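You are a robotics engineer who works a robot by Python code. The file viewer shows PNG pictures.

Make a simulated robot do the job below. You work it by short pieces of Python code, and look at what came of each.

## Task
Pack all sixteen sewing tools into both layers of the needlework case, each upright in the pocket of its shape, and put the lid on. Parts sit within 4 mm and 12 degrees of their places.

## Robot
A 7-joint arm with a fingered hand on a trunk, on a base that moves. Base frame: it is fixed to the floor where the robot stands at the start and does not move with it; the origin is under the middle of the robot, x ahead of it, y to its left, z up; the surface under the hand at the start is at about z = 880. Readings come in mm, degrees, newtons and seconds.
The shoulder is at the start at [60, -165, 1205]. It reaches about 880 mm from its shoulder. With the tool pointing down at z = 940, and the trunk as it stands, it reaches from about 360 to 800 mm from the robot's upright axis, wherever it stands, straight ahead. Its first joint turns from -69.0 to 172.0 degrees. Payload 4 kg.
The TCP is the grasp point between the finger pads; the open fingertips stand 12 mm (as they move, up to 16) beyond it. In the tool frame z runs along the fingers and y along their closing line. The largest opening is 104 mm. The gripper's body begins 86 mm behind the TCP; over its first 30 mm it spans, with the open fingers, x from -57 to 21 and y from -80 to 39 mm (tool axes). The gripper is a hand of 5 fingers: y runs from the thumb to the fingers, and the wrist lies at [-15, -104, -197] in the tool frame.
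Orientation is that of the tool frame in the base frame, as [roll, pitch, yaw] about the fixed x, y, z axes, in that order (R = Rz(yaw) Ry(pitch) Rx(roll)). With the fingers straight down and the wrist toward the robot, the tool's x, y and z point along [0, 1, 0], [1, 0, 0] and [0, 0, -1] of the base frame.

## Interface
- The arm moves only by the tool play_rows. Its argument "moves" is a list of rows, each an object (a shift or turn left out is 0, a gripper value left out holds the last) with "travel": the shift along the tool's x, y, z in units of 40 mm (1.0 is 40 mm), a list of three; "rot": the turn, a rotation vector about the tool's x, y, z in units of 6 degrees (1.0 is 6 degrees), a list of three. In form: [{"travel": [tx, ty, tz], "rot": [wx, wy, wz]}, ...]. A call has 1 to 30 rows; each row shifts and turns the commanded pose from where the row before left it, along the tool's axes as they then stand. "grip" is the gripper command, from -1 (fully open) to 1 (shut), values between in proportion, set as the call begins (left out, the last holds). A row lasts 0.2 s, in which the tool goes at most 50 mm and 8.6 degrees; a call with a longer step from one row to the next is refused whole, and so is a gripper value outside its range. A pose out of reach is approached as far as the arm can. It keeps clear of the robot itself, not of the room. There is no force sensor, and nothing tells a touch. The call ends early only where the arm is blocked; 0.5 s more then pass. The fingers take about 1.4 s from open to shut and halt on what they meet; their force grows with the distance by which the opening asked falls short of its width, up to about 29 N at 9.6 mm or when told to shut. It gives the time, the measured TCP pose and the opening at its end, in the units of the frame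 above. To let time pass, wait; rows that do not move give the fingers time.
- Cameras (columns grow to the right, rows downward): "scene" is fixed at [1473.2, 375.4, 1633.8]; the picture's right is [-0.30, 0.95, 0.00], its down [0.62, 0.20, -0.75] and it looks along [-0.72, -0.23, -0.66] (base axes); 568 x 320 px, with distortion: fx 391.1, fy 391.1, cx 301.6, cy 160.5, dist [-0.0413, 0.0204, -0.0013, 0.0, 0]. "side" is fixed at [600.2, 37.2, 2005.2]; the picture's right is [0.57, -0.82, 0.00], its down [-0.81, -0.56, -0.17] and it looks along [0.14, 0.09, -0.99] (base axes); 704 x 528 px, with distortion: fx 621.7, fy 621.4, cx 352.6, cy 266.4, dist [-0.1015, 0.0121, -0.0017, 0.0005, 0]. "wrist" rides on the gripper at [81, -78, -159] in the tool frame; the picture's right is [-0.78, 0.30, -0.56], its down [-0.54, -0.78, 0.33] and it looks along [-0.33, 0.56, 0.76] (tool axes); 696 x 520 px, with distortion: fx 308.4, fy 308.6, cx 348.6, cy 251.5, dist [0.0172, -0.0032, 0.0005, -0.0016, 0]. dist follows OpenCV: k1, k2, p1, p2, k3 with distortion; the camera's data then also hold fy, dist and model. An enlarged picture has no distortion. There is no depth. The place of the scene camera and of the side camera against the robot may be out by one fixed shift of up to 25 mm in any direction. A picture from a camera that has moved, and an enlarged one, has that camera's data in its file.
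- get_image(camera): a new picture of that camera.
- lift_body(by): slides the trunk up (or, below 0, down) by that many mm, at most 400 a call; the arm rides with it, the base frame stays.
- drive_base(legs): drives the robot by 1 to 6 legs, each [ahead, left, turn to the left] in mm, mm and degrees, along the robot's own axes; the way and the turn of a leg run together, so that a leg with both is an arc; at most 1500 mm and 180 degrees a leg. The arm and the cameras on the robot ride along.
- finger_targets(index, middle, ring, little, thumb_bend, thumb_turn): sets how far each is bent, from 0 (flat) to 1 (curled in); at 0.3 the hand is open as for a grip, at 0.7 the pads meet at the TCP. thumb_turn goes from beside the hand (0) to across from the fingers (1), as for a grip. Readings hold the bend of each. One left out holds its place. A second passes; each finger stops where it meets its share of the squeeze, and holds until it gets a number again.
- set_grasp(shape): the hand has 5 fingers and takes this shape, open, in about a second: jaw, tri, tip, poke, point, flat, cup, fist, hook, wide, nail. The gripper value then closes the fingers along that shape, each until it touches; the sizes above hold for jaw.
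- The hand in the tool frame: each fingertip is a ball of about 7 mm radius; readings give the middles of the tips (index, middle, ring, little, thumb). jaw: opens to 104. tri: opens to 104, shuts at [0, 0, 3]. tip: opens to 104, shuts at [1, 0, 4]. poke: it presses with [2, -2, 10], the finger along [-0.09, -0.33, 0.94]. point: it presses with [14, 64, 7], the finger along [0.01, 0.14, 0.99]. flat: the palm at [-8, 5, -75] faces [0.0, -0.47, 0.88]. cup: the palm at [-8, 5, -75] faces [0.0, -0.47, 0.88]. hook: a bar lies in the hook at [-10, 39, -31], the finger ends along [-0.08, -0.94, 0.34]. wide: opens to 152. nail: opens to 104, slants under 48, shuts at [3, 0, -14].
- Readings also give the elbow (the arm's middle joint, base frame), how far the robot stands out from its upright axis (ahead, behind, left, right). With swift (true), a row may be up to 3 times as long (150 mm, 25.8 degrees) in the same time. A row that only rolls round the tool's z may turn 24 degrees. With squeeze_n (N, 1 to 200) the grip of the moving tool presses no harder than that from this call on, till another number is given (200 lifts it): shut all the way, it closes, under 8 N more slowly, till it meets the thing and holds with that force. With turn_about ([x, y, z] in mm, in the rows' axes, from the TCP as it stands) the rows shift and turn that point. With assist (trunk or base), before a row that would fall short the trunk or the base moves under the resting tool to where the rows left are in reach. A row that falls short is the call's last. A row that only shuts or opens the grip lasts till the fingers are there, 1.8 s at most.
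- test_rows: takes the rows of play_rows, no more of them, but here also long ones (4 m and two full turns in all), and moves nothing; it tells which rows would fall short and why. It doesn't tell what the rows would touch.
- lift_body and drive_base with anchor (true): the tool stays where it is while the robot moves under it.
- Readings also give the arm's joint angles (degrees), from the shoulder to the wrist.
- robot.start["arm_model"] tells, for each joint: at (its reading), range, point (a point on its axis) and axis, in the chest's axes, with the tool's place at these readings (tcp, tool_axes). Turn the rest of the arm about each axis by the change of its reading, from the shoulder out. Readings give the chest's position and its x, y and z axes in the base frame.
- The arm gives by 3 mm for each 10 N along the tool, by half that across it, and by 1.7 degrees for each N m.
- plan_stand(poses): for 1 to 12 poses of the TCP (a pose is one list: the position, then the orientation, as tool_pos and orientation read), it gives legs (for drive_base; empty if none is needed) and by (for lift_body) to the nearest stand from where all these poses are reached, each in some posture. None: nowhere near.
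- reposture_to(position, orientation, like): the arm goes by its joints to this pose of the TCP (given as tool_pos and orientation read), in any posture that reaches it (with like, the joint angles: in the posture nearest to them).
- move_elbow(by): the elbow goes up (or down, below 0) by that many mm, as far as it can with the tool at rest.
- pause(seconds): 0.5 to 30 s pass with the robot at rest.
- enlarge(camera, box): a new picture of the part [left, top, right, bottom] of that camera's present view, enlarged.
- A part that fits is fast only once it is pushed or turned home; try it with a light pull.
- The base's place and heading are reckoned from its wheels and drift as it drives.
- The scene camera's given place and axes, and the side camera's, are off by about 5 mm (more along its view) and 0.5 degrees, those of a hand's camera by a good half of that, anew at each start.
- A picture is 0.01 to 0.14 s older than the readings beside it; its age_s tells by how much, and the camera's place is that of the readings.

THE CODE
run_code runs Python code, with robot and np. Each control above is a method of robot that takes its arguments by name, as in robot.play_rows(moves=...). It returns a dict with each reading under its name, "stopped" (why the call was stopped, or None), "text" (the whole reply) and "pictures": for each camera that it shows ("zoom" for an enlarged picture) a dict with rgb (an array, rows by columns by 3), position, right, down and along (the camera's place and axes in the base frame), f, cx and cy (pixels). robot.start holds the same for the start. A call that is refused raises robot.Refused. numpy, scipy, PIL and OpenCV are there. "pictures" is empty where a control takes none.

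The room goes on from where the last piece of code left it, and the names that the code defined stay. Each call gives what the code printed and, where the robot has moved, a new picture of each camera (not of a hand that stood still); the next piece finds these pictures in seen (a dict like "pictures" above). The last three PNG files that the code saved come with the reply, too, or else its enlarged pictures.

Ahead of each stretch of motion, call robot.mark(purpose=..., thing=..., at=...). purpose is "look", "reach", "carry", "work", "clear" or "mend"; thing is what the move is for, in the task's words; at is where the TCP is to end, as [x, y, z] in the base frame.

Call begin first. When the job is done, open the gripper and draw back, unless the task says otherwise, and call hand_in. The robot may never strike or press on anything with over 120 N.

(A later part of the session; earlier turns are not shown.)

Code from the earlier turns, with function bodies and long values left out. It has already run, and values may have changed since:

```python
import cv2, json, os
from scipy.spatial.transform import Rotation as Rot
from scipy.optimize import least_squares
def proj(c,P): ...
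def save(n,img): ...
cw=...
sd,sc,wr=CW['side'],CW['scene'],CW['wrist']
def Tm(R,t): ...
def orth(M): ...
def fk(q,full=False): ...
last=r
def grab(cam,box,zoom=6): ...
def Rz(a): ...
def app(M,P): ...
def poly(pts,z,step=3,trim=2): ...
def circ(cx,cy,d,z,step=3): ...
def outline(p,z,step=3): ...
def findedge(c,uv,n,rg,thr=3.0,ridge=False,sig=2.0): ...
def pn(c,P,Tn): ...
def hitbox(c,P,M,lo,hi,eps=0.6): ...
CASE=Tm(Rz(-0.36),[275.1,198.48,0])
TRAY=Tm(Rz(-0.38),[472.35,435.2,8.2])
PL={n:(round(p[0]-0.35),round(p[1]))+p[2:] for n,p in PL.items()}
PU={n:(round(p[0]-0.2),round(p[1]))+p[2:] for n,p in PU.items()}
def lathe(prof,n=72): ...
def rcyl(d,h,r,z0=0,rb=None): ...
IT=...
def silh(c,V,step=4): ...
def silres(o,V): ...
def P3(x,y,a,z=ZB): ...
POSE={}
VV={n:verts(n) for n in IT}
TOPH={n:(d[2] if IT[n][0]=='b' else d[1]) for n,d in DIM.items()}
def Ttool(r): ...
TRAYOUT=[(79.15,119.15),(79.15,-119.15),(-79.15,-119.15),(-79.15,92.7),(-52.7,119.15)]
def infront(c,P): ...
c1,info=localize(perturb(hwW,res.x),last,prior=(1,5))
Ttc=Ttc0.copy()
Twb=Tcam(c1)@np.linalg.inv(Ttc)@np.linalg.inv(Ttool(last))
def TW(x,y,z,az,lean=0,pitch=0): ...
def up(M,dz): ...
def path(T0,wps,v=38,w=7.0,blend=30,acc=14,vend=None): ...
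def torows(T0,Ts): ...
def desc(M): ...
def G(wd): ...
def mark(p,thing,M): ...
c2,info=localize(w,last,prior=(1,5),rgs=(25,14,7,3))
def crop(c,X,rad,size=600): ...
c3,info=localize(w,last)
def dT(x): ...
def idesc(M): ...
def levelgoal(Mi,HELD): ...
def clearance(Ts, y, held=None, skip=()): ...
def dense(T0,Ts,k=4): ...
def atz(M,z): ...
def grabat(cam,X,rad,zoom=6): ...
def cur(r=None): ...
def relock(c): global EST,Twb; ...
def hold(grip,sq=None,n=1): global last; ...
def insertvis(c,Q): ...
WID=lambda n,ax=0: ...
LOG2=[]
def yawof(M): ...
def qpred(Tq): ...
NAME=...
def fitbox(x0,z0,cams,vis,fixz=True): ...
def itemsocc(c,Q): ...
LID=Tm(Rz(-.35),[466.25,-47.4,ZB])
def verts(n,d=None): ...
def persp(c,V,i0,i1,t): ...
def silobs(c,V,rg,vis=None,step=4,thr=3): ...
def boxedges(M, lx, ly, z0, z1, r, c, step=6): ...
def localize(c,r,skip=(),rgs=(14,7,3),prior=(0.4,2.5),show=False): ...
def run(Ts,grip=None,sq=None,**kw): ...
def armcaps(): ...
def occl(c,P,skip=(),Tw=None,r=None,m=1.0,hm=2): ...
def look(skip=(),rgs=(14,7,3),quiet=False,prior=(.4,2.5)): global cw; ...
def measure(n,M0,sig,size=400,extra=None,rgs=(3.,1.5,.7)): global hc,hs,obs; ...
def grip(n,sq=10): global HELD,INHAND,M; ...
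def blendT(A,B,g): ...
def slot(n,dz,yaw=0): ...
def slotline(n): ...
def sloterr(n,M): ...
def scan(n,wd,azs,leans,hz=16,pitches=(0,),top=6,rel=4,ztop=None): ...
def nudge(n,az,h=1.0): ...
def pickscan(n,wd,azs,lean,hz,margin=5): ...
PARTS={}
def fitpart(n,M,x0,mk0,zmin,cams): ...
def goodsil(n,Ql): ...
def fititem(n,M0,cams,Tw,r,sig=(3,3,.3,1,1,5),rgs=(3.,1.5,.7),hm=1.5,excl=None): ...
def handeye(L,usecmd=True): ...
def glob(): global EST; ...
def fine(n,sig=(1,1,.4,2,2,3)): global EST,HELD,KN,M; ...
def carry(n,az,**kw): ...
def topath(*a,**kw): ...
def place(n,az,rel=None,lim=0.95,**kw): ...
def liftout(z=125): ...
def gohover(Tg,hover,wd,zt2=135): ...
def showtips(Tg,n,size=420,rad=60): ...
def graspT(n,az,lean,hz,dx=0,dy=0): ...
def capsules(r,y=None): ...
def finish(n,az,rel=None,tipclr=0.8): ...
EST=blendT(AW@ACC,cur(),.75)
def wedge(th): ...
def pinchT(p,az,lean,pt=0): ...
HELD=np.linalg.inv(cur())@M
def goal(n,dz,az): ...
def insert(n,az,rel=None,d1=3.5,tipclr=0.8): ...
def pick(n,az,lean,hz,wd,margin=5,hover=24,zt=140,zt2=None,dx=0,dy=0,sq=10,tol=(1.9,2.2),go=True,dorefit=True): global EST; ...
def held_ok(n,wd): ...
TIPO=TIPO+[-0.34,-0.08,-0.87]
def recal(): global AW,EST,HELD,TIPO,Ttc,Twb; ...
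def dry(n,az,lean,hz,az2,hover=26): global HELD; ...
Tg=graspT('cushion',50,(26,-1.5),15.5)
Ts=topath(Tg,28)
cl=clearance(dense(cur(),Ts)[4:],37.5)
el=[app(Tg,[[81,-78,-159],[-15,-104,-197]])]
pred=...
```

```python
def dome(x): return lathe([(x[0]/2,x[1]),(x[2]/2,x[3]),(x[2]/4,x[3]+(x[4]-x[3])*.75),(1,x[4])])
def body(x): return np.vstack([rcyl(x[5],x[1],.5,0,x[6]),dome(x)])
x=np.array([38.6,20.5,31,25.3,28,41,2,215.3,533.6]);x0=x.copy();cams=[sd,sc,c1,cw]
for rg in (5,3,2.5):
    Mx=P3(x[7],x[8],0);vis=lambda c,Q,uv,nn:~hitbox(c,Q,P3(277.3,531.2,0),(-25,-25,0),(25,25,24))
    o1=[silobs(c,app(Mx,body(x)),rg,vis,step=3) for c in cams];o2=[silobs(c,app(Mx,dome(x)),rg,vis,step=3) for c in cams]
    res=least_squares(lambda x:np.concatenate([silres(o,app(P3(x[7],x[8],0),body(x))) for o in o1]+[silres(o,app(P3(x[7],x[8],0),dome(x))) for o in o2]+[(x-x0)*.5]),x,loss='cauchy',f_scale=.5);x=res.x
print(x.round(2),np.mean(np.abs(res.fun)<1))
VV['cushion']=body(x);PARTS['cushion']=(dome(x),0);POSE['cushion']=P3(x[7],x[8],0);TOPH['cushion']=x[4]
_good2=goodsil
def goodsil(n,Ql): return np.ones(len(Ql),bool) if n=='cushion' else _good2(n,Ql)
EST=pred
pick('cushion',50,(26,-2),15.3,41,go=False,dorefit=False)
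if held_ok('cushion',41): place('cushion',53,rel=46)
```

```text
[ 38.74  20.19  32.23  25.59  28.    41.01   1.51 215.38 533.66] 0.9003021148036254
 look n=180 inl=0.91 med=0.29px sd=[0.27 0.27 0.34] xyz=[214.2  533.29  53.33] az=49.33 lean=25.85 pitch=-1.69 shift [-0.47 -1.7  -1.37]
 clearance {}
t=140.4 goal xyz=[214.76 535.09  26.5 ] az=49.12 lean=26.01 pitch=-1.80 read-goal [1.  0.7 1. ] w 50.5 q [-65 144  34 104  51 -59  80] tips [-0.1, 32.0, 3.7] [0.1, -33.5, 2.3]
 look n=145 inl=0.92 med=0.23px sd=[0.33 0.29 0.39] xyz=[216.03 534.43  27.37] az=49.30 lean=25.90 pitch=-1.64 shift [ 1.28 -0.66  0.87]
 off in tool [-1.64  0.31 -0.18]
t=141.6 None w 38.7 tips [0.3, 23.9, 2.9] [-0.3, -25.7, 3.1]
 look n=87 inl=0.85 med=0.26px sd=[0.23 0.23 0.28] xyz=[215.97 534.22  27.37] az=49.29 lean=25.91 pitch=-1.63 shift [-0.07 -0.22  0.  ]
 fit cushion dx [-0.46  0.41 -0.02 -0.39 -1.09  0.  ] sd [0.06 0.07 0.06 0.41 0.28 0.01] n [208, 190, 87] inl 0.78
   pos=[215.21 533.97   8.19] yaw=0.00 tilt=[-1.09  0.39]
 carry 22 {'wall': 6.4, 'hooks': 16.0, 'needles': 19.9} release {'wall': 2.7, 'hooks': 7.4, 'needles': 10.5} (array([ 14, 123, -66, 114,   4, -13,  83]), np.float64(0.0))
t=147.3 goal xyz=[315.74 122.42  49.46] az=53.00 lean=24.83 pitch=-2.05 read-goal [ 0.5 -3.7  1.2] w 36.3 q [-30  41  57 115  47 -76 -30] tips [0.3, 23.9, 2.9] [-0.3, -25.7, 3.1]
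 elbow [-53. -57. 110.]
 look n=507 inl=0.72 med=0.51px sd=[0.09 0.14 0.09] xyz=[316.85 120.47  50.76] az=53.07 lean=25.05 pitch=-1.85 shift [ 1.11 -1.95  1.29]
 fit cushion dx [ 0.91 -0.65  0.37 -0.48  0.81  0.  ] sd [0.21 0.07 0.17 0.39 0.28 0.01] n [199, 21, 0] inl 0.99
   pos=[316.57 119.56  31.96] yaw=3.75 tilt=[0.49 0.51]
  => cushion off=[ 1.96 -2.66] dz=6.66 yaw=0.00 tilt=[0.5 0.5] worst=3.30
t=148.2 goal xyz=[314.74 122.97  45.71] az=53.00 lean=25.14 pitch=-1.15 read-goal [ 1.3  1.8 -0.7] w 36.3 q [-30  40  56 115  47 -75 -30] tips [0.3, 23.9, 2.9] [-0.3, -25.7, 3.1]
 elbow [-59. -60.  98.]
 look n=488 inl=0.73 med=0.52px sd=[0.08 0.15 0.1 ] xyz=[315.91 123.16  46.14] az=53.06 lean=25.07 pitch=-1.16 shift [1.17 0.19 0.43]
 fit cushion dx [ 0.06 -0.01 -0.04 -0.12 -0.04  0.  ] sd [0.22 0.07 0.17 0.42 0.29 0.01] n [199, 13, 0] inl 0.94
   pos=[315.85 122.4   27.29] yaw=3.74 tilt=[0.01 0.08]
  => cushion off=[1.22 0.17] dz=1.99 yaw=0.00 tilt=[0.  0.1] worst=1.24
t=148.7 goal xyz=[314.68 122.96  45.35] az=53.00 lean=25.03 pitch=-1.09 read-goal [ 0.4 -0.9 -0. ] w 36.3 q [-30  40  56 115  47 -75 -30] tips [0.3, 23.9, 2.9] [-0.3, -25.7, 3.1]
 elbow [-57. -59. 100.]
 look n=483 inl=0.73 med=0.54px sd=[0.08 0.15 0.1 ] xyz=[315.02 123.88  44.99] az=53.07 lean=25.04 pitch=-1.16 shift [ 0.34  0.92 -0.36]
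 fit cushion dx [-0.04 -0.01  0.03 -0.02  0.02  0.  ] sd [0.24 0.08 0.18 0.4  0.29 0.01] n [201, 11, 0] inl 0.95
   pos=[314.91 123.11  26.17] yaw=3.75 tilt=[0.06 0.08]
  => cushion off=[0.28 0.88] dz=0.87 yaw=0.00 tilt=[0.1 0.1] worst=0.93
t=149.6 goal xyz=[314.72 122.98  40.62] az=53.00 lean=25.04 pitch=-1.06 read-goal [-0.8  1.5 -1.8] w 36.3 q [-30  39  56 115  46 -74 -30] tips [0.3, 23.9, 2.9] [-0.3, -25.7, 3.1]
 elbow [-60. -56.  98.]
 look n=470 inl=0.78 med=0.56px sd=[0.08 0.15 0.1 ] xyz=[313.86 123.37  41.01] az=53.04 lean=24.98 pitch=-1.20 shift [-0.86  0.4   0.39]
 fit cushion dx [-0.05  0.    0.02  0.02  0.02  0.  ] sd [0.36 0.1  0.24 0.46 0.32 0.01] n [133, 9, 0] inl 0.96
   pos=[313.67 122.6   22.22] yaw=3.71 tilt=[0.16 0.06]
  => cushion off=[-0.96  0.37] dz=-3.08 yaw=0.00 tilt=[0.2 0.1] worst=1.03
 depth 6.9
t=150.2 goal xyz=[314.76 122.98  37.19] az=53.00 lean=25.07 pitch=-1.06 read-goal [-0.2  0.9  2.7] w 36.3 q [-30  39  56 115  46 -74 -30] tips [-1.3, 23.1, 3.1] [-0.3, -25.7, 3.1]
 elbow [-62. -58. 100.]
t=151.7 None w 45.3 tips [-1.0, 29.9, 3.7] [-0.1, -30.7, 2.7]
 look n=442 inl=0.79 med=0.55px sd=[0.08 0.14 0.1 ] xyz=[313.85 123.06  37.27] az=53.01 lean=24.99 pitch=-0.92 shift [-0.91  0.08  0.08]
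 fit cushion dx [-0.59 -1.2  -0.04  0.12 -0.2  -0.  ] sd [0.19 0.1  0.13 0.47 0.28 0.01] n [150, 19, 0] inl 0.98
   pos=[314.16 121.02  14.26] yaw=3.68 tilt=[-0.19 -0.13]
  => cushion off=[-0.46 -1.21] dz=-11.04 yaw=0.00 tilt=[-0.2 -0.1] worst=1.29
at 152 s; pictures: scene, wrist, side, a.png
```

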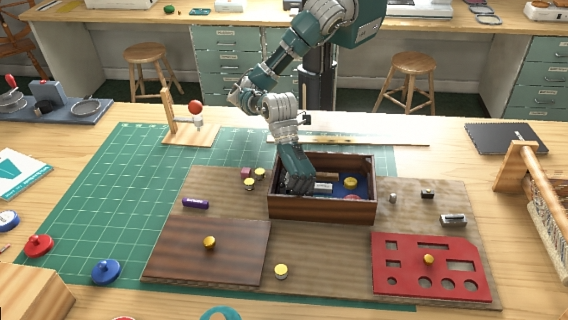

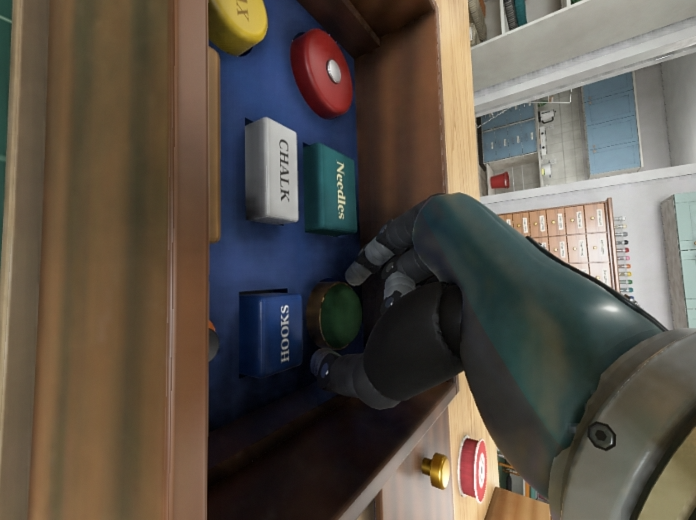

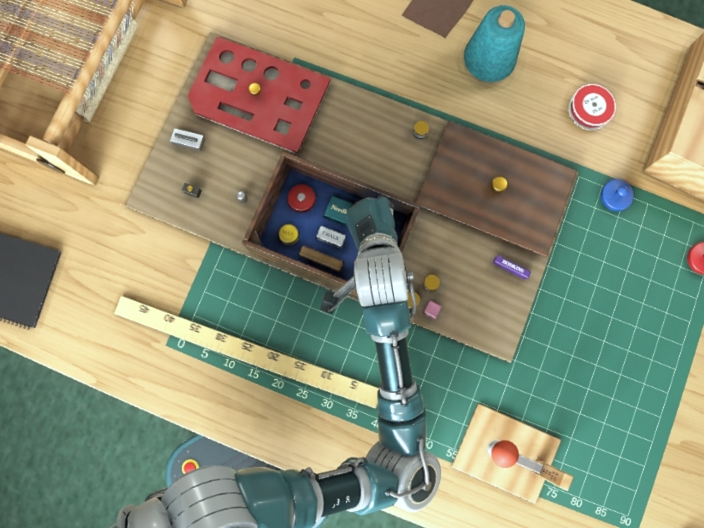

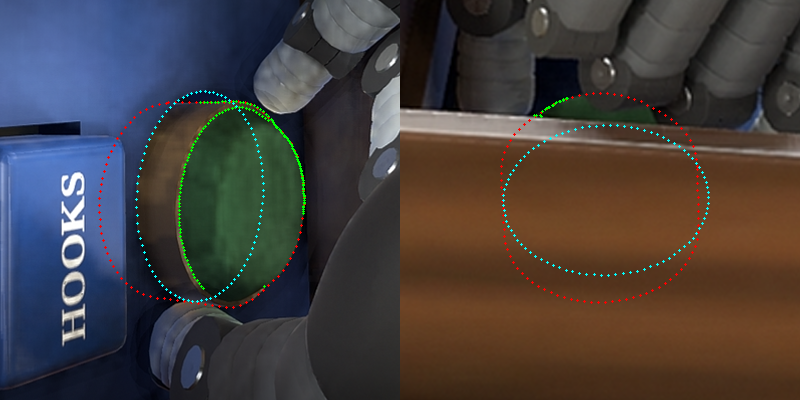

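```python
glob();Ts=path(cur(),[atz(cur(),135)],v=36);print(clearance(dense(cur(),Ts),30.5));run(Ts)
C=Twb@Tm(orth(np.array(last['chest axes']).T),last['chest position']);p=app(C,fk(last['joint angles'],True)[1]);S_,E_,W_=p[1],p[3],p[5];print(S_,E_,W_)
ax=(W_-S_)/np.linalg.norm(W_-S_)
for a in range(-120,121,20):
    e=S_+Rot.from_rotvec(ax*np.radians(a)).apply(E_-S_);print(a,e.round(),'bulb',round(np.linalg.norm(e-[28,-199,105])),end=' | ')
print()
def fitknob(M,x0,cams):
    x=np.array(x0,float);mk=lambda x:app(M,rcyl(x[2],x[3]-x[4],x[5],x[4])+[x[0],x[1],0])
    for rg in (6,3,2.5):
        obs=[silobs(c,mk(x),rg,None,step=2) for c in cams]
        res=least_squares(lambda x:np.concatenate([silres(o,mk(x)) for o in obs]+[(x-x0)*.3]),x,loss='cauchy',f_scale=.5);x=res.x
    print(x.round(2),np.mean(np.abs(res.fun)<1).round(2));return x,mk(x)
xk,Vk=fitknob(TRAY,[0,0,22,32.5,21,1.5],[sd,sc,c2,c3]);xl,Vl=fitknob(LID,[0,0,28,33.5,23,1.5],[sd,sc,wr])
ims=[]
for c,V in ((c3,Vk),(sc,Vk),(wr,Vl),(sc,Vl)):
    d=crop(c,V.mean(0),28,320);im=d['rgb'].copy()
    for u in silh(d,V,6)[0]: cv2.circle(im,tuple(np.round(u).astype(int)),1,(255,0,0),-1)
    ims.append(im)
save('a.png',np.hstack(ims))
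```

```text
{'cushion': 0.2, 'hooks': 5.4, 'wall': 5.4, 'needles': 9.9}
t=153.5 goal xyz=[313.54 123.76 135.  ] az=52.86 lean=24.96 pitch=-1.11 read-goal [ 1.2 -1.9  0.3] w 46.0 q [-28  48  65 117  54 -87 -26] tips [0.1, 30.7, 4.6] [-0.1, -30.7, 2.7]
 elbow [-17. -62. 133.]
[-174.22  169.67  324.4 ] [-16.04 -63.26 132.76] [194.75  83.95 324.34]
-120 [ 11.  54. 586.] bulb 544 | -100 [ -8. -29. 546.] bulb 474 | -80 [-23. -93. 479.] bulb 392 | -60 [ -32. -132.  394.] bulb 303 | -40 [ -34. -140.  300.] bulb 213 | -20 [ -28. -116.  210.] bulb 145 | 0 [-16. -63. 133.] bulb 145 | 20 [ 1. 12. 79.] bulb 214 | 40 [ 22. 100.  55.] bulb 304 | 60 [ 43. 191.  63.] bulb 393 | 80 [ 62. 274. 103.] bulb 475 | 100 [ 77. 339. 169.] bulb 544 | 120 [ 86. 378. 255.] bulb 599 | 
[-0.03  0.01 21.54 32.28 21.55  0.51] 0.9
[ 0.28 -0.35 27.44 32.76 24.22 -0.41] 0.88
at 153 s; pictures: scene, wrist, side, a.png
```

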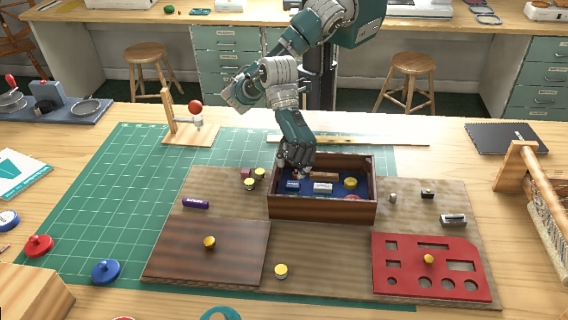

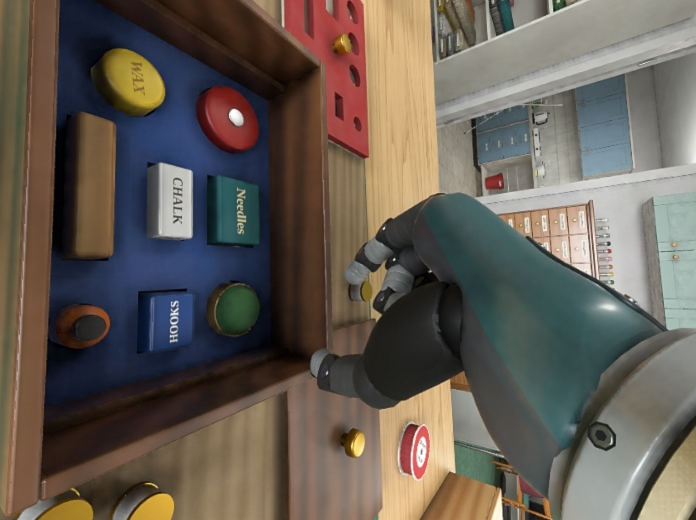

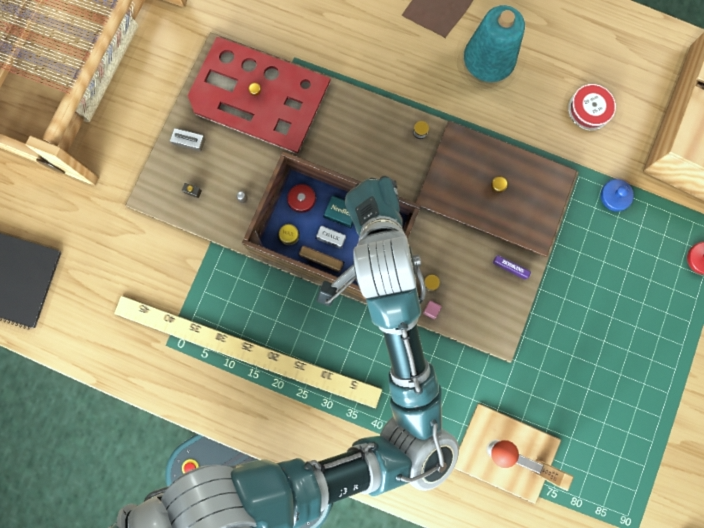

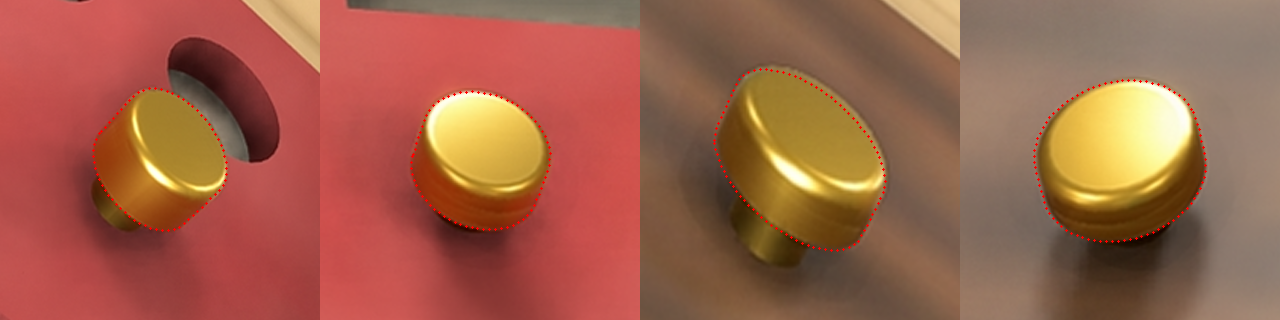

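```python
look();hs=grab('side',[235,140,425,310]);hc=grab('scene',[260,140,385,225])
for n in PL:
    M,obs=fititem(n,POSE[n],[cw,hc,hs],cur(),last,sig=(1,1,2,2,2,2 if IT[n][0]=='b' else .01),rgs=(2,1,.7));sloterr(n,M);POSE[n]=M
mark('reach',NAME['tray'],TW(472.35,435.2,38,20))
last=robot.move_elbow(by=380);print(last['stopped'],last['joint angles'],app(Twb,[last['elbow']]),desc(Twb@Ttool(last)))
last=robot.set_grasp(shape='tri');print(last['fingertips'],last['gripper_width'])
save('a.png',np.zeros((8,8,3),np.uint8))
```

```text
look n=887 inl=0.84 med=0.38px sd=[0.08 0.09 0.1 ] xyz=[315.37 123.04 134.61] az=52.92 lean=24.94 pitch=-1.24 shift [ 1.83 -0.71 -0.39]
 fit tape dx [ 0.04  0.06 -0.2  -0.81 -0.76  0.  ] sd [0.06 0.07 0.1  0.36 0.42 0.01] n [200, 71, 164] inl 0.84
  => tape off=[ 0.2  -0.48] dz=-10.89 yaw=0.00 tilt=[0.7 0.4] worst=0.52
 fit needles dx [-0.1  -0.05 -0.32 -0.14  1.32  0.37] sd [0.2  0.07 0.09 0.38 1.03 0.28] n [132, 69, 69] inl 0.89
  => needles off=[0.25 0.23] dz=-11.40 yaw=0.65 tilt=[1.1 0.1] worst=0.54
 fit cushion dx [ 0.06 -0.02  0.   -0.03  0.14  0.  ] sd [0.07 0.06 0.09 0.45 0.33 0.01] n [273, 78, 0] inl 0.96
  => cushion off=[-0.43 -1.24] dz=-11.04 yaw=0.00 tilt=[-0.1 -0.1] worst=1.31
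 fit wax dx [ 0.02 -0.16  0.54  0.08  0.05 -0.  ] sd [0.06 0.08 0.12 0.84 0.72 0.01] n [130, 74, 77] inl 0.97
  => wax off=[0.34 0.5 ] dz=-11.11 yaw=0.00 tilt=[0.1 0.8] worst=0.60
 fit chalk dx [-0.05 -0.1  -0.1   0.   -0.58  0.02] sd [0.06 0.06 0.1  0.39 1.06 0.22] n [126, 107, 94] inl 0.99
  => chalk off=[ 0.36 -0.93] dz=-10.90 yaw=0.04 tilt=[-0.6  0. ] worst=0.94
 fit hooks dx [ 0.55 -0.    0.    0.55  0.1  -0.18] sd [0.1  0.08 0.15 0.7  1.73 0.41] n [116, 58, 0] inl 0.87
  => hooks off=[ 0.28 -0.77] dz=-10.98 yaw=-0.65 tilt=[ 0.  -0.2] worst=0.93
 fit wood dx [-0.08 -0.01  0.43  0.22 -0.21 -0.07] sd [0.09 0.07 0.1  0.23 0.97 0.09] n [193, 129, 106] inl 0.99
  => wood off=[-0.9 -0.1] dz=-10.75 yaw=-0.11 tilt=[-0.1 -0. ] worst=0.98
 fit bottle dx [ 0.42  0.03 -0.8  -0.57  0.92 -0.  ] sd [0.1  0.11 0.2  0.52 0.5  0.01] n [182, 62, 0] inl 0.93
  => bottle off=[-0.08  0.31] dz=-11.17 yaw=0.00 tilt=[-0.8  0.6] worst=0.32
None [-65.7, 56.2, 78.3, 117.1, 64.2, -64.8, -12.8] [[ -34.15 -126.44  251.04]] xyz=[315.43 122.83 134.01] az=52.86 lean=24.94 pitch=-1.15
[[9.5, 58.0, 2.8], [-9.2, 54.4, 4.0], [-25.2, -6.8, -56.5], [-36.0, -8.8, -61.9], [0.8, -57.6, 2.1]] 94.6
at 156 s; pictures: scene, wrist, side, a.png
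```

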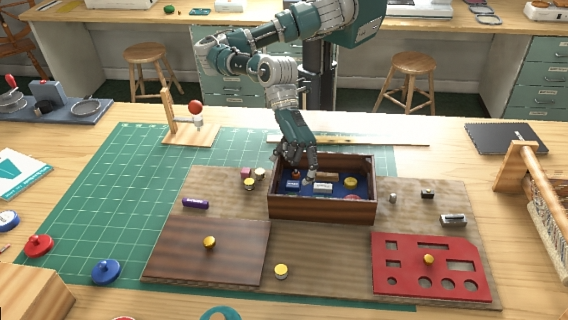

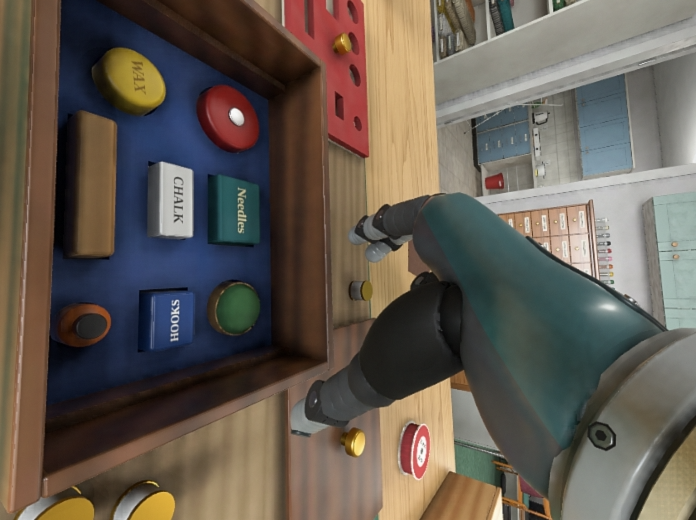

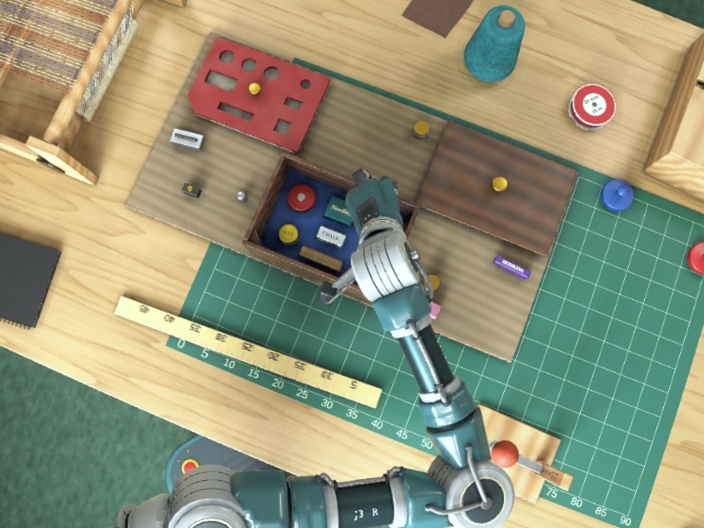

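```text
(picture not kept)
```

```python
SHAPE='tri'
_caps3=capsules
def capsules(r,y=None):
    C=_caps3(r,y)
    if SHAPE!='tri': return C
    A=np.array;ft=A(r['fingertips'],float) if y is None else A([[9,y,3],[-9,y,4.]])
    out=C[3:11]+C[14:]
    for f,mx in ((ft[0],10),(ft[1],-10)):
        dip=A([f[0],34+.65*(f[1]-26.4),-10.7]);pip=A([(f[0]+mx)/2,40+.26*(f[1]-26.4),-34]);mcp=A([mx,31,-77.])
        out+=[(f+TIPO,dip+TIPO,7.8),(dip+TIPO,pip+TIPO,9),(pip+TIPO,mcp+TIPO,10)]
    return out
_occl2=occl
def occl(c,P,skip=(),Tw=None,r=None,m=1.0,hm=2): return _occl2(c,P,tuple(skip),Tw,r,m,hm)
Tg=pinchT(app(TRAY,[[0,0,26.5]])[0],20,0);print(qpred(Tg))
glob();Ts=path(cur(),[atz(Tg,135),up(Tg,24)],v=38,blend=45);print(clearance(dense(cur(),Ts),58))
run(Ts,grip=G(36));print(last['fingertips'],app(Twb,[last['elbow']]))
pred=cur();look(rgs=(20,10,5,3))
showtips(Tg,'tray',400,45)
```

```text
(array([-64, 144,  -4,  62, 138, -13,  34]), np.float64(13.7))
{}
t=162.2 goal xyz=[472.92 435.34  62.03] az=20.00 lean=-0.00 pitch=-0.00 read-goal [0.3 0.3 1. ] w 37.4 q [-65 132  23  60 104 -30  45] tips [9.0, 24.6, 4.0] [-0.2, -26.0, 2.7]
[[9.0, 24.6, 4.0], [-8.5, 24.9, 3.9], [-24.9, -7.4, -55.2], [-35.9, -7.8, -61.8], [-0.2, -26.0, 2.7]] [[156.47 197.83 403.4 ]]
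 look n=372 inl=0.99 med=0.34px sd=[0.18 0.22 0.13] xyz=[474.21 434.92  62.76] az=20.17 lean=0.00 pitch=0.11 shift [ 1.3  -0.42  0.73]
at 162 s; pictures: scene, wrist, side, a.png
```

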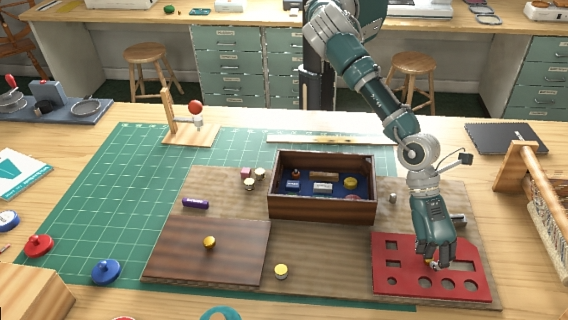

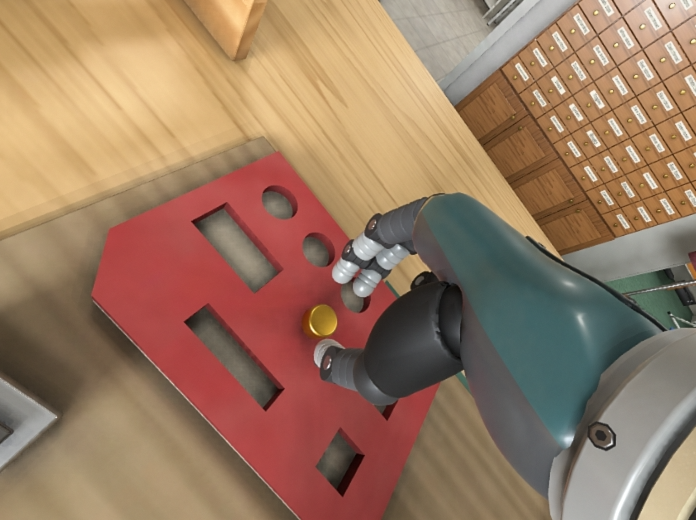

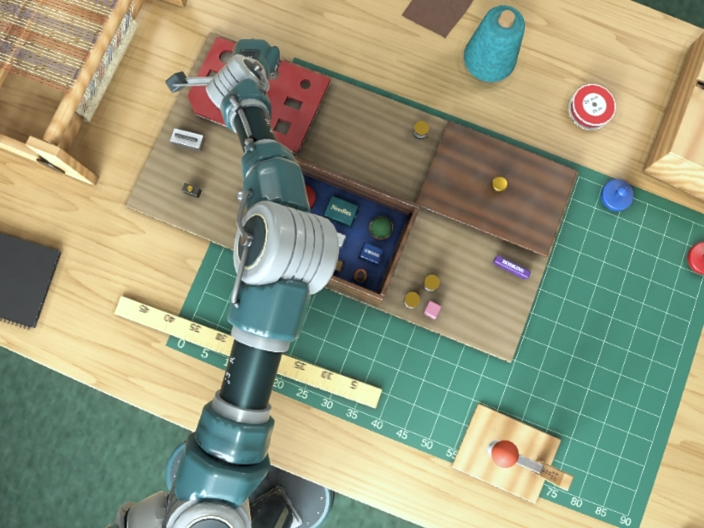

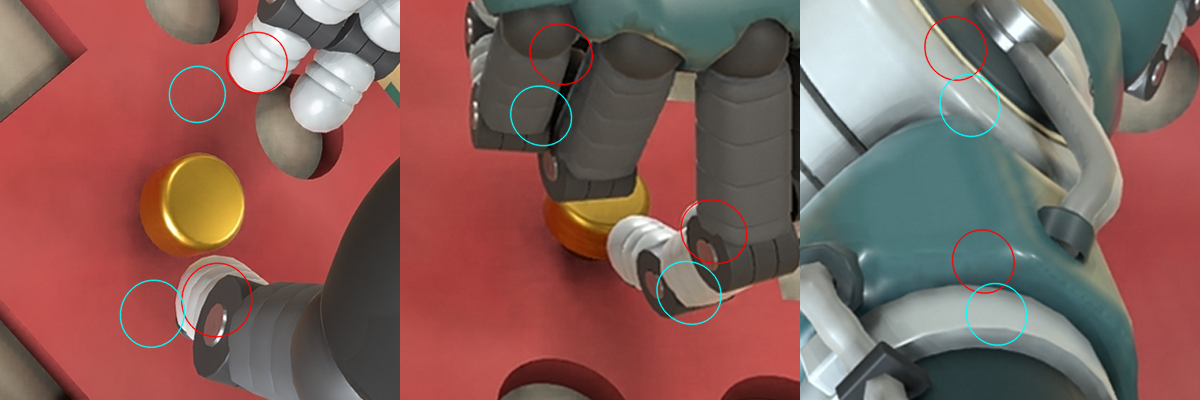

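```python
def trayedges():
    E=[outline(p[:2]+tuple(v+0.2 for v in p[2:]),14.05,2.5) for p in PU.values()]+[poly(TRAYOUT,14.05,4)]
    return np.vstack([e[0] for e in E]),np.vstack([e[1] for e in E])
def fitflat(M0,cams,P,T_,skip,sig=(2,2,1,1,1,1),rgs=(3,1.5,.7)):
    x=np.zeros(6);mk=lambda x:M0@dT(x)
    for rg in rgs:
        O=[]
        for c in cams:
            Mx=mk(x);Q=app(Mx,P);v=infront(c,Q)
            v[v]=~(occl(c,Q[v],skip,cur(),last,hm=3)|hitbox(c,Q[v],Mx,(-15,-15,14.5),(15,15,34)))
            if not v.any(): O.append((c,v,np.zeros((0,2)),np.zeros((0,2)),1));continue
            mmpx=np.linalg.norm(M0[:3,3]-c['position'])/c['f'];uv,n=pn(c,Q[v],T_[v]@Mx[:3,:3].T);d,ok,g=findedge(c,uv,n,max(2,rg/mmpx),2.5)
            v[v]=ok;O.append((c,v,(uv+n*d[:,None])[ok],n[ok],mmpx/(0.12+0.3*mmpx)))
        f=lambda x:np.concatenate([((proj(c,app(mk(x),P[v]))-t)*n).sum(1)*w_ for c,v,t,n,w_ in O if v.any()])
        def ff(x):
            e=f(x);k_=max(1.,rg);return np.r_[np.sign(e)*k_*np.sqrt(np.log1p((e/k_)**2)),x/np.array(sig)*3]
        res=least_squares(ff,x);x=res.x
    e=f(x);cov=np.linalg.inv(res.jac.T@res.jac)*9
    print(' fit dx',x.round(2),'sd',np.sqrt(np.diag(cov)).round(2),'n',[int(o[1].sum()) for o in O],'inl %.2f'%(np.abs(e)<1.5).mean(),idesc(mk(x)))
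    return mk(x),O
def showflat(M,cams,P,size=500,rad=150,extra=None):
    ims=[]
    for c in cams:
        d=crop(c,app(M,[[0,0,14]])[0],rad,size);im=d['rgb'].copy();Q=app(M,P)
        for u in proj(d,Q[infront(d,Q)]): cv2.circle(im,tuple(np.round(u).astype(int)),0,(0,255,0),-1)
        ims.append(im)
    save('a.png',np.hstack(ims))
def meastray(M0,sig=(2,2,1,1,1,1),usew=True,rgs=(3,1.5,.7)):
    global hc,hs,TRAY
    X=app(M0,[[0,0,14]])[0];hc=grabat('scene',X,145);hs=grabat('side',X,150);P,T_=trayedges()
    M,O=fitflat(M0,([cw] if usew else [])+[hc,hs],P,T_,('tray',),sig,rgs);TRAY=M;showflat(M,[hc,hs],P);return M
EST=blendT(pred,cur(),.7)
run(path(cur(),[Tg],v=12,acc=6));look();print((np.linalg.inv(Tg)@cur())[:3,3])
hold(1,20);print(last['fingertips'])
pred=cur();TRAY0=TRAY.copy();M=meastray(TRAY,usew=False);look();HELD=np.linalg.inv(cur())@M;INHAND='tray';print(HELD[:3,3])
```

```text
t=163.5 goal xyz=[472.92 435.34  38.03] az=20.00 lean=0.00 pitch=0.00 read-goal [ 1.4 -0.  -1.2] w 37.4 q [-66 140   5  59 129 -19  36] tips [9.0, 24.6, 4.0] [-0.2, -26.0, 2.7]
 look n=342 inl=0.95 med=0.36px sd=[0.14 0.2  0.12] xyz=[473.19 435.48  39.09] az=20.20 lean=-0.07 pitch=0.00 shift [0.28 0.14 1.06]
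[ 0.03  0.31 -1.06]
t=165.5 None w 13.4 tips [9.5, 13.2, 4.0] [0.2, -14.2, 1.3]
[[9.5, 13.2, 4.0], [-9.7, 10.8, 3.0], [-25.2, -7.2, -61.1], [-35.9, -7.8, -66.8], [0.2, -14.2, 1.3]]
 fit dx [ 1.    0.82 -0.07 -0.12 -0.05 -0.32] sd [0.06 0.05 0.1  0.06 0.08 0.04] n [413, 205] inl 0.99 pos=[473.36 436.01   8.13] yaw=-0.70 tilt=[-0.05  0.12]
 look n=335 inl=0.93 med=0.37px sd=[0.15 0.21 0.12] xyz=[473.1  435.04  38.23] az=20.21 lean=0.04 pitch=-0.04 shift [-0.09 -0.44 -0.87]
[ 0.84  0.6  30.09]
at 165 s; pictures: scene, wrist, side, a.png
```

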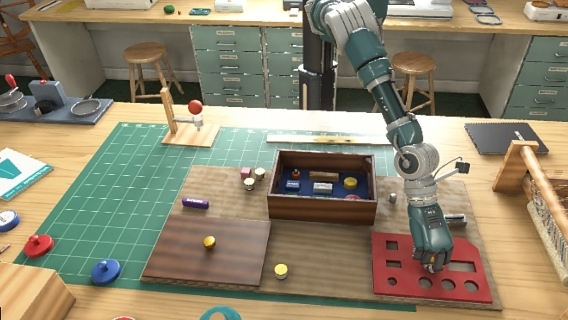

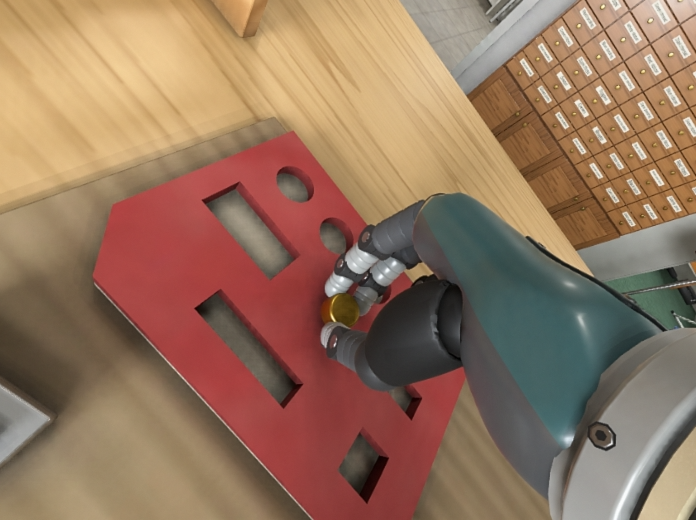

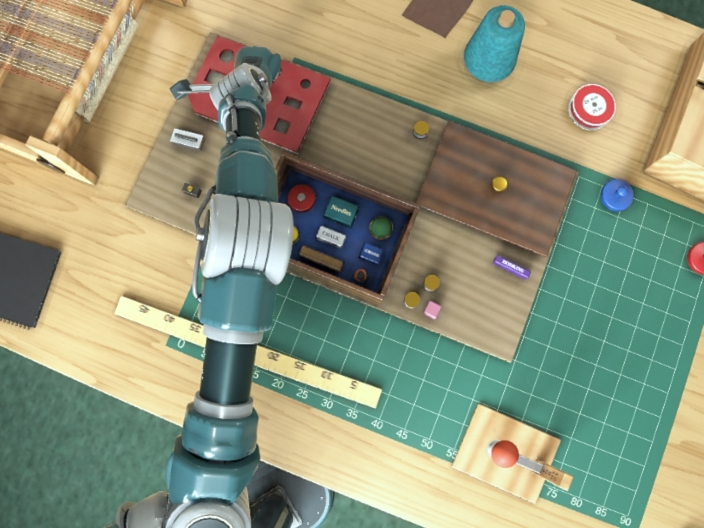

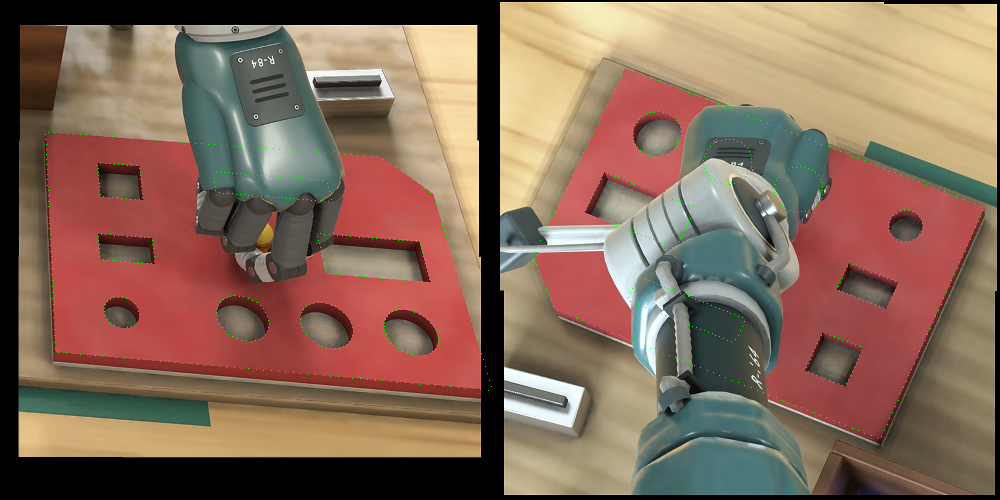

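```python
def traygoal(z,dx=0,dy=0): return CASE@Tm(np.eye(3),[dx,dy,z])@np.linalg.inv(HELD)
mark('carry',NAME['tray'],traygoal(48))
glob();T1=up(cur(),105);T1[0,3]-=15
run(path(cur(),[up(cur(),40),T1],v=24,acc=6,blend=20));print(last['fingertips'],app(Twb,[last['elbow']]))
M=meastray(cur()@HELD,sig=(3,3,3,3,3,3),usew=False,rgs=(6,3,1.5,.7))
```

```text
t=167.8 goal xyz=[456.98 435.63 142.52] az=19.88 lean=-0.00 pitch=-0.07 read-goal [-0.1 -0.8  1.4] w 12.0 q [-49 137   7  67 117 -31  40] tips [9.5, 13.2, 4.0] [-0.1, -14.6, 1.2]
[[9.5, 13.2, 4.0], [-8.2, 10.9, 3.1], [-25.7, -5.6, -64.9], [-36.4, -6.7, -69.8], [-0.1, -14.6, 1.2]] [[132.54 198.37 473.03]]
 fit dx [-1.   -1.06 -0.87 -0.39  1.03  1.89] sd [0.06 0.05 0.08 0.05 0.07 0.04] n [412, 168] inl 1.00 pos=[456.19 435.56 111.56] yaw=0.86 tilt=[1.04 0.49]
at 168 s; pictures: scene, wrist, side, a.png
```

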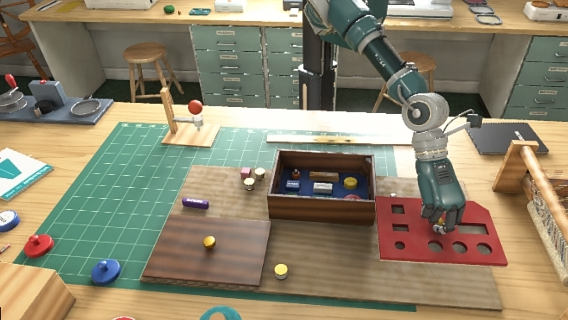

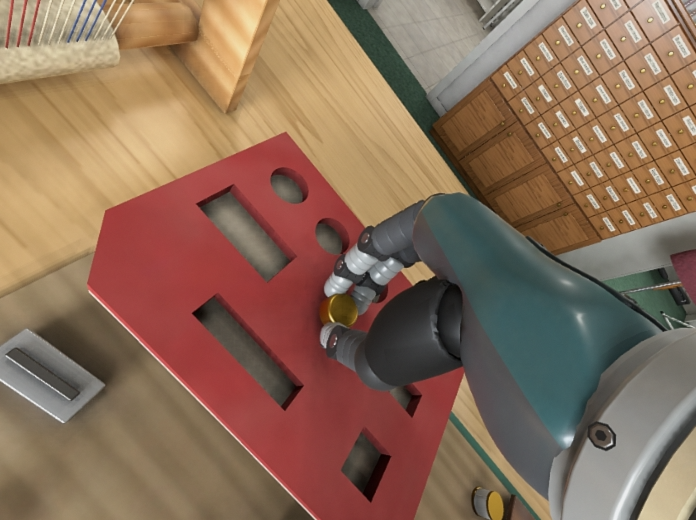

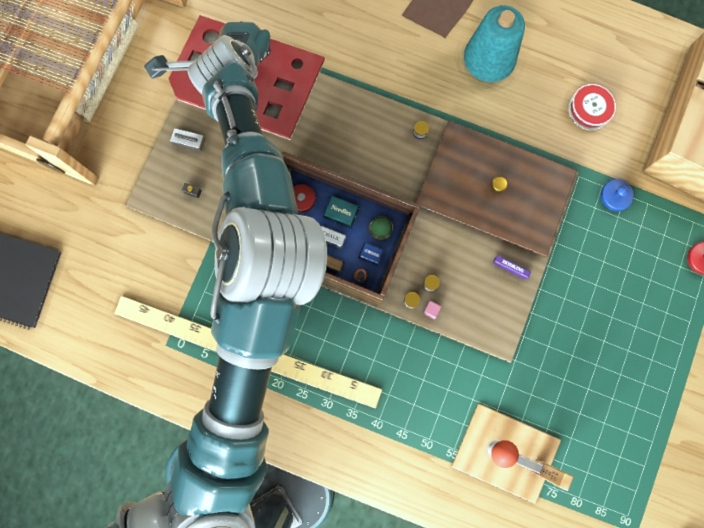

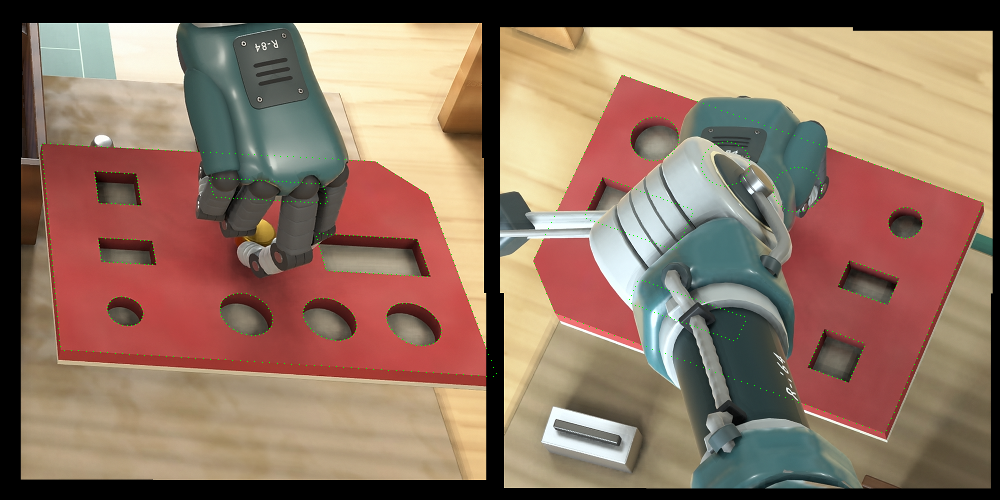

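```python
HELD=np.linalg.inv(cur())@M
def trayerr(M):
    D=np.linalg.inv(CASE)@M;cs=app(D,[[79.15,119.15,0],[79.15,-119.15,0],[-79.15,-119.15,0],[-79.15,119.15,0]])
    print('  => tray off',D[:3,3].round(2),'yaw %.2f'%yawof(D),'tilt',np.degrees(D[:2,2]).round(2),'corner z',cs[:,2].round(1),'margins x %.2f y %.2f'%(80-np.abs(cs[:,0]).max(),120-np.abs(cs[:,1]).max()));return D
def tfine(g=.7,sig=(2,2,2,1.5,1.5,1.5),rgs=(4,2,.8)):
    global HELD,M
    M=meastray(cur()@HELD,sig=sig,usew=False,rgs=rgs);H=np.linalg.inv(cur())@M
    Hn=H.copy();Hn[:3,3]=HELD[:3,3]+g*(H[:3,3]-HELD[:3,3]);HELD=Hn;return trayerr(M)
Tp=traygoal(96);run(path(cur(),[up(Tp,18),Tp],v=26,acc=6,blend=14)+[Tp]);print(last['fingertips'],app(Twb,[last['elbow']]))
D=tfine(.85)
```

```text
t=172.4 goal xyz=[275.32 198.28 126.97] az=18.66 lean=-0.10 pitch=1.07 read-goal [ 1.4 -0.4  2.1] w 12.4 q [ 15 133 -52 123  59 -22  82] tips [7.7, 12.0, 4.0] [-0.1, -14.6, 1.2]
[[7.7, 12.0, 4.0], [-8.2, 10.9, 3.1], [-25.7, -5.6, -64.9], [-36.4, -6.7, -69.8], [-0.1, -14.6, 1.2]] [[  7.28 -21.09 540.95]]
 fit dx [ 1.41  0.35  0.82  0.15 -0.44 -2.2 ] sd [0.05 0.05 0.07 0.05 0.06 0.03] n [455, 284] inl 0.96 pos=[276.51 198.82  96.82] yaw=-2.56 tilt=[-0.45 -0.14]
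  => tray off [ 1.41  0.35 96.82] yaw -2.20 tilt [-0.45 -0.15] corner z [97.8 97.1 95.9 96.6] margins x -5.07 y -2.44
at 172 s; pictures: scene, wrist, side, a.png
```

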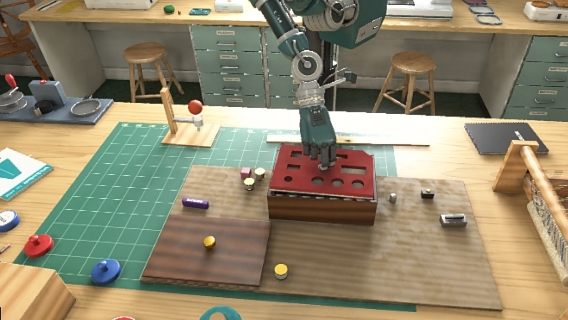

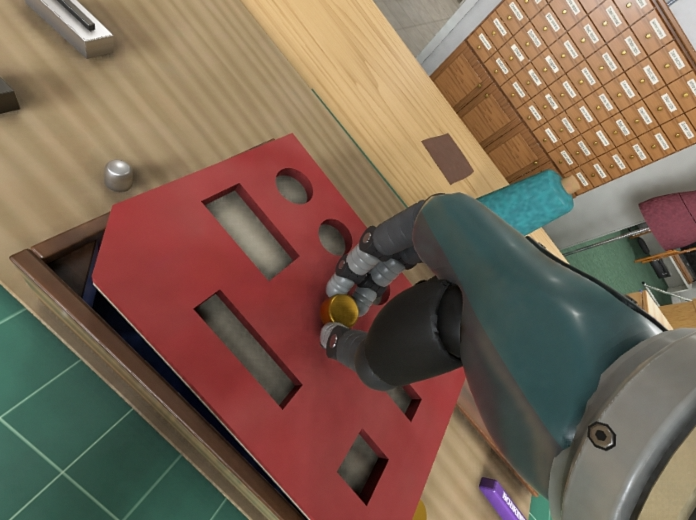

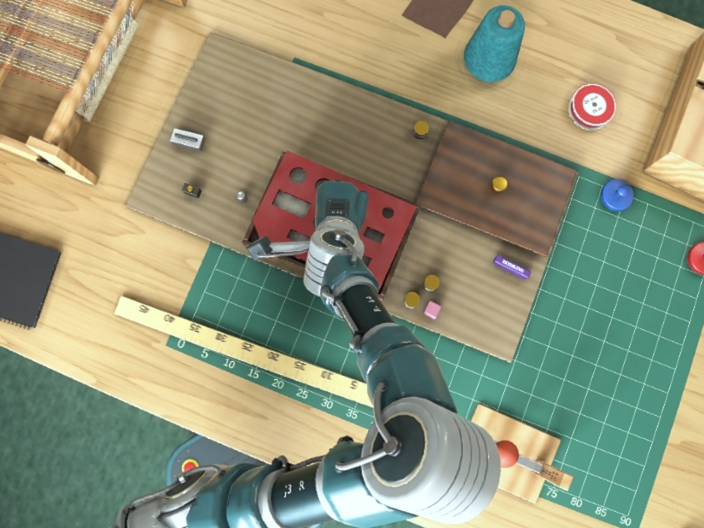

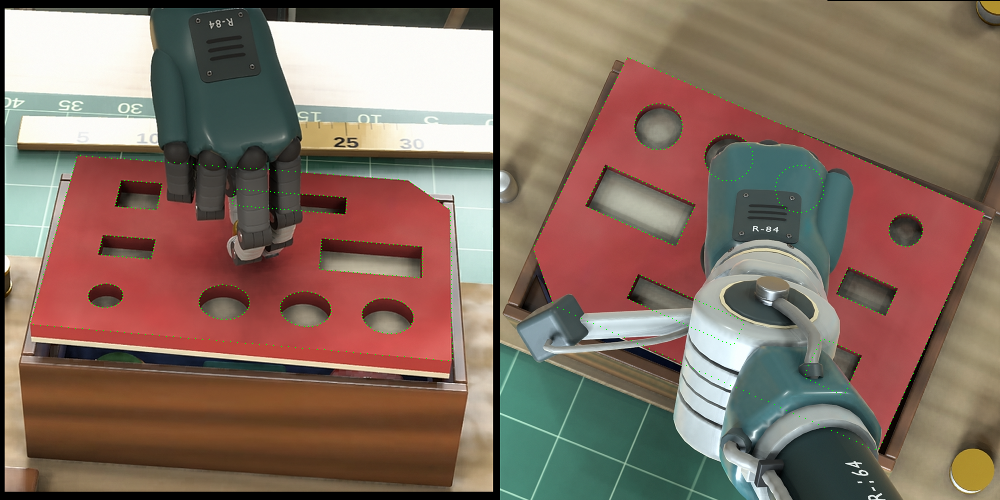

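```python
Tp=traygoal(92.2);run(path(cur(),[Tp],v=2.5,w=.8,acc=2)+[Tp]);print(last['fingertips'])
D=tfine(.5)
```

```text
t=173.7 goal xyz=[274.37 198.04 122.47] az=20.86 lean=-0.11 pitch=0.60 read-goal [ 1.  -0.9  1. ] w 12.5 q [ 14 133 -53 123  59 -19  79] tips [7.7, 12.0, 4.0] [-0.8, -15.0, 2.2]
[[7.7, 12.0, 4.0], [-8.2, 10.9, 3.1], [-25.7, -5.6, -64.9], [-36.4, -6.7, -69.8], [-0.8, -15.0, 2.2]]
 fit dx [ 0.19 -1.39 -0.27  0.11  0.39  2.48] sd [0.05 0.05 0.07 0.05 0.07 0.03] n [454, 279] inl 0.98 pos=[275.28 197.09  91.93] yaw=2.12 tilt=[ 0.39 -0.11]
  => tray off [ 0.19 -1.39 91.93] yaw 2.48 tilt [ 0.39 -0.1 ] corner z [91.6 91.1 92.2 92.7] margins x -4.41 y -3.85
at 174 s; pictures: scene, wrist, side, a.png
```

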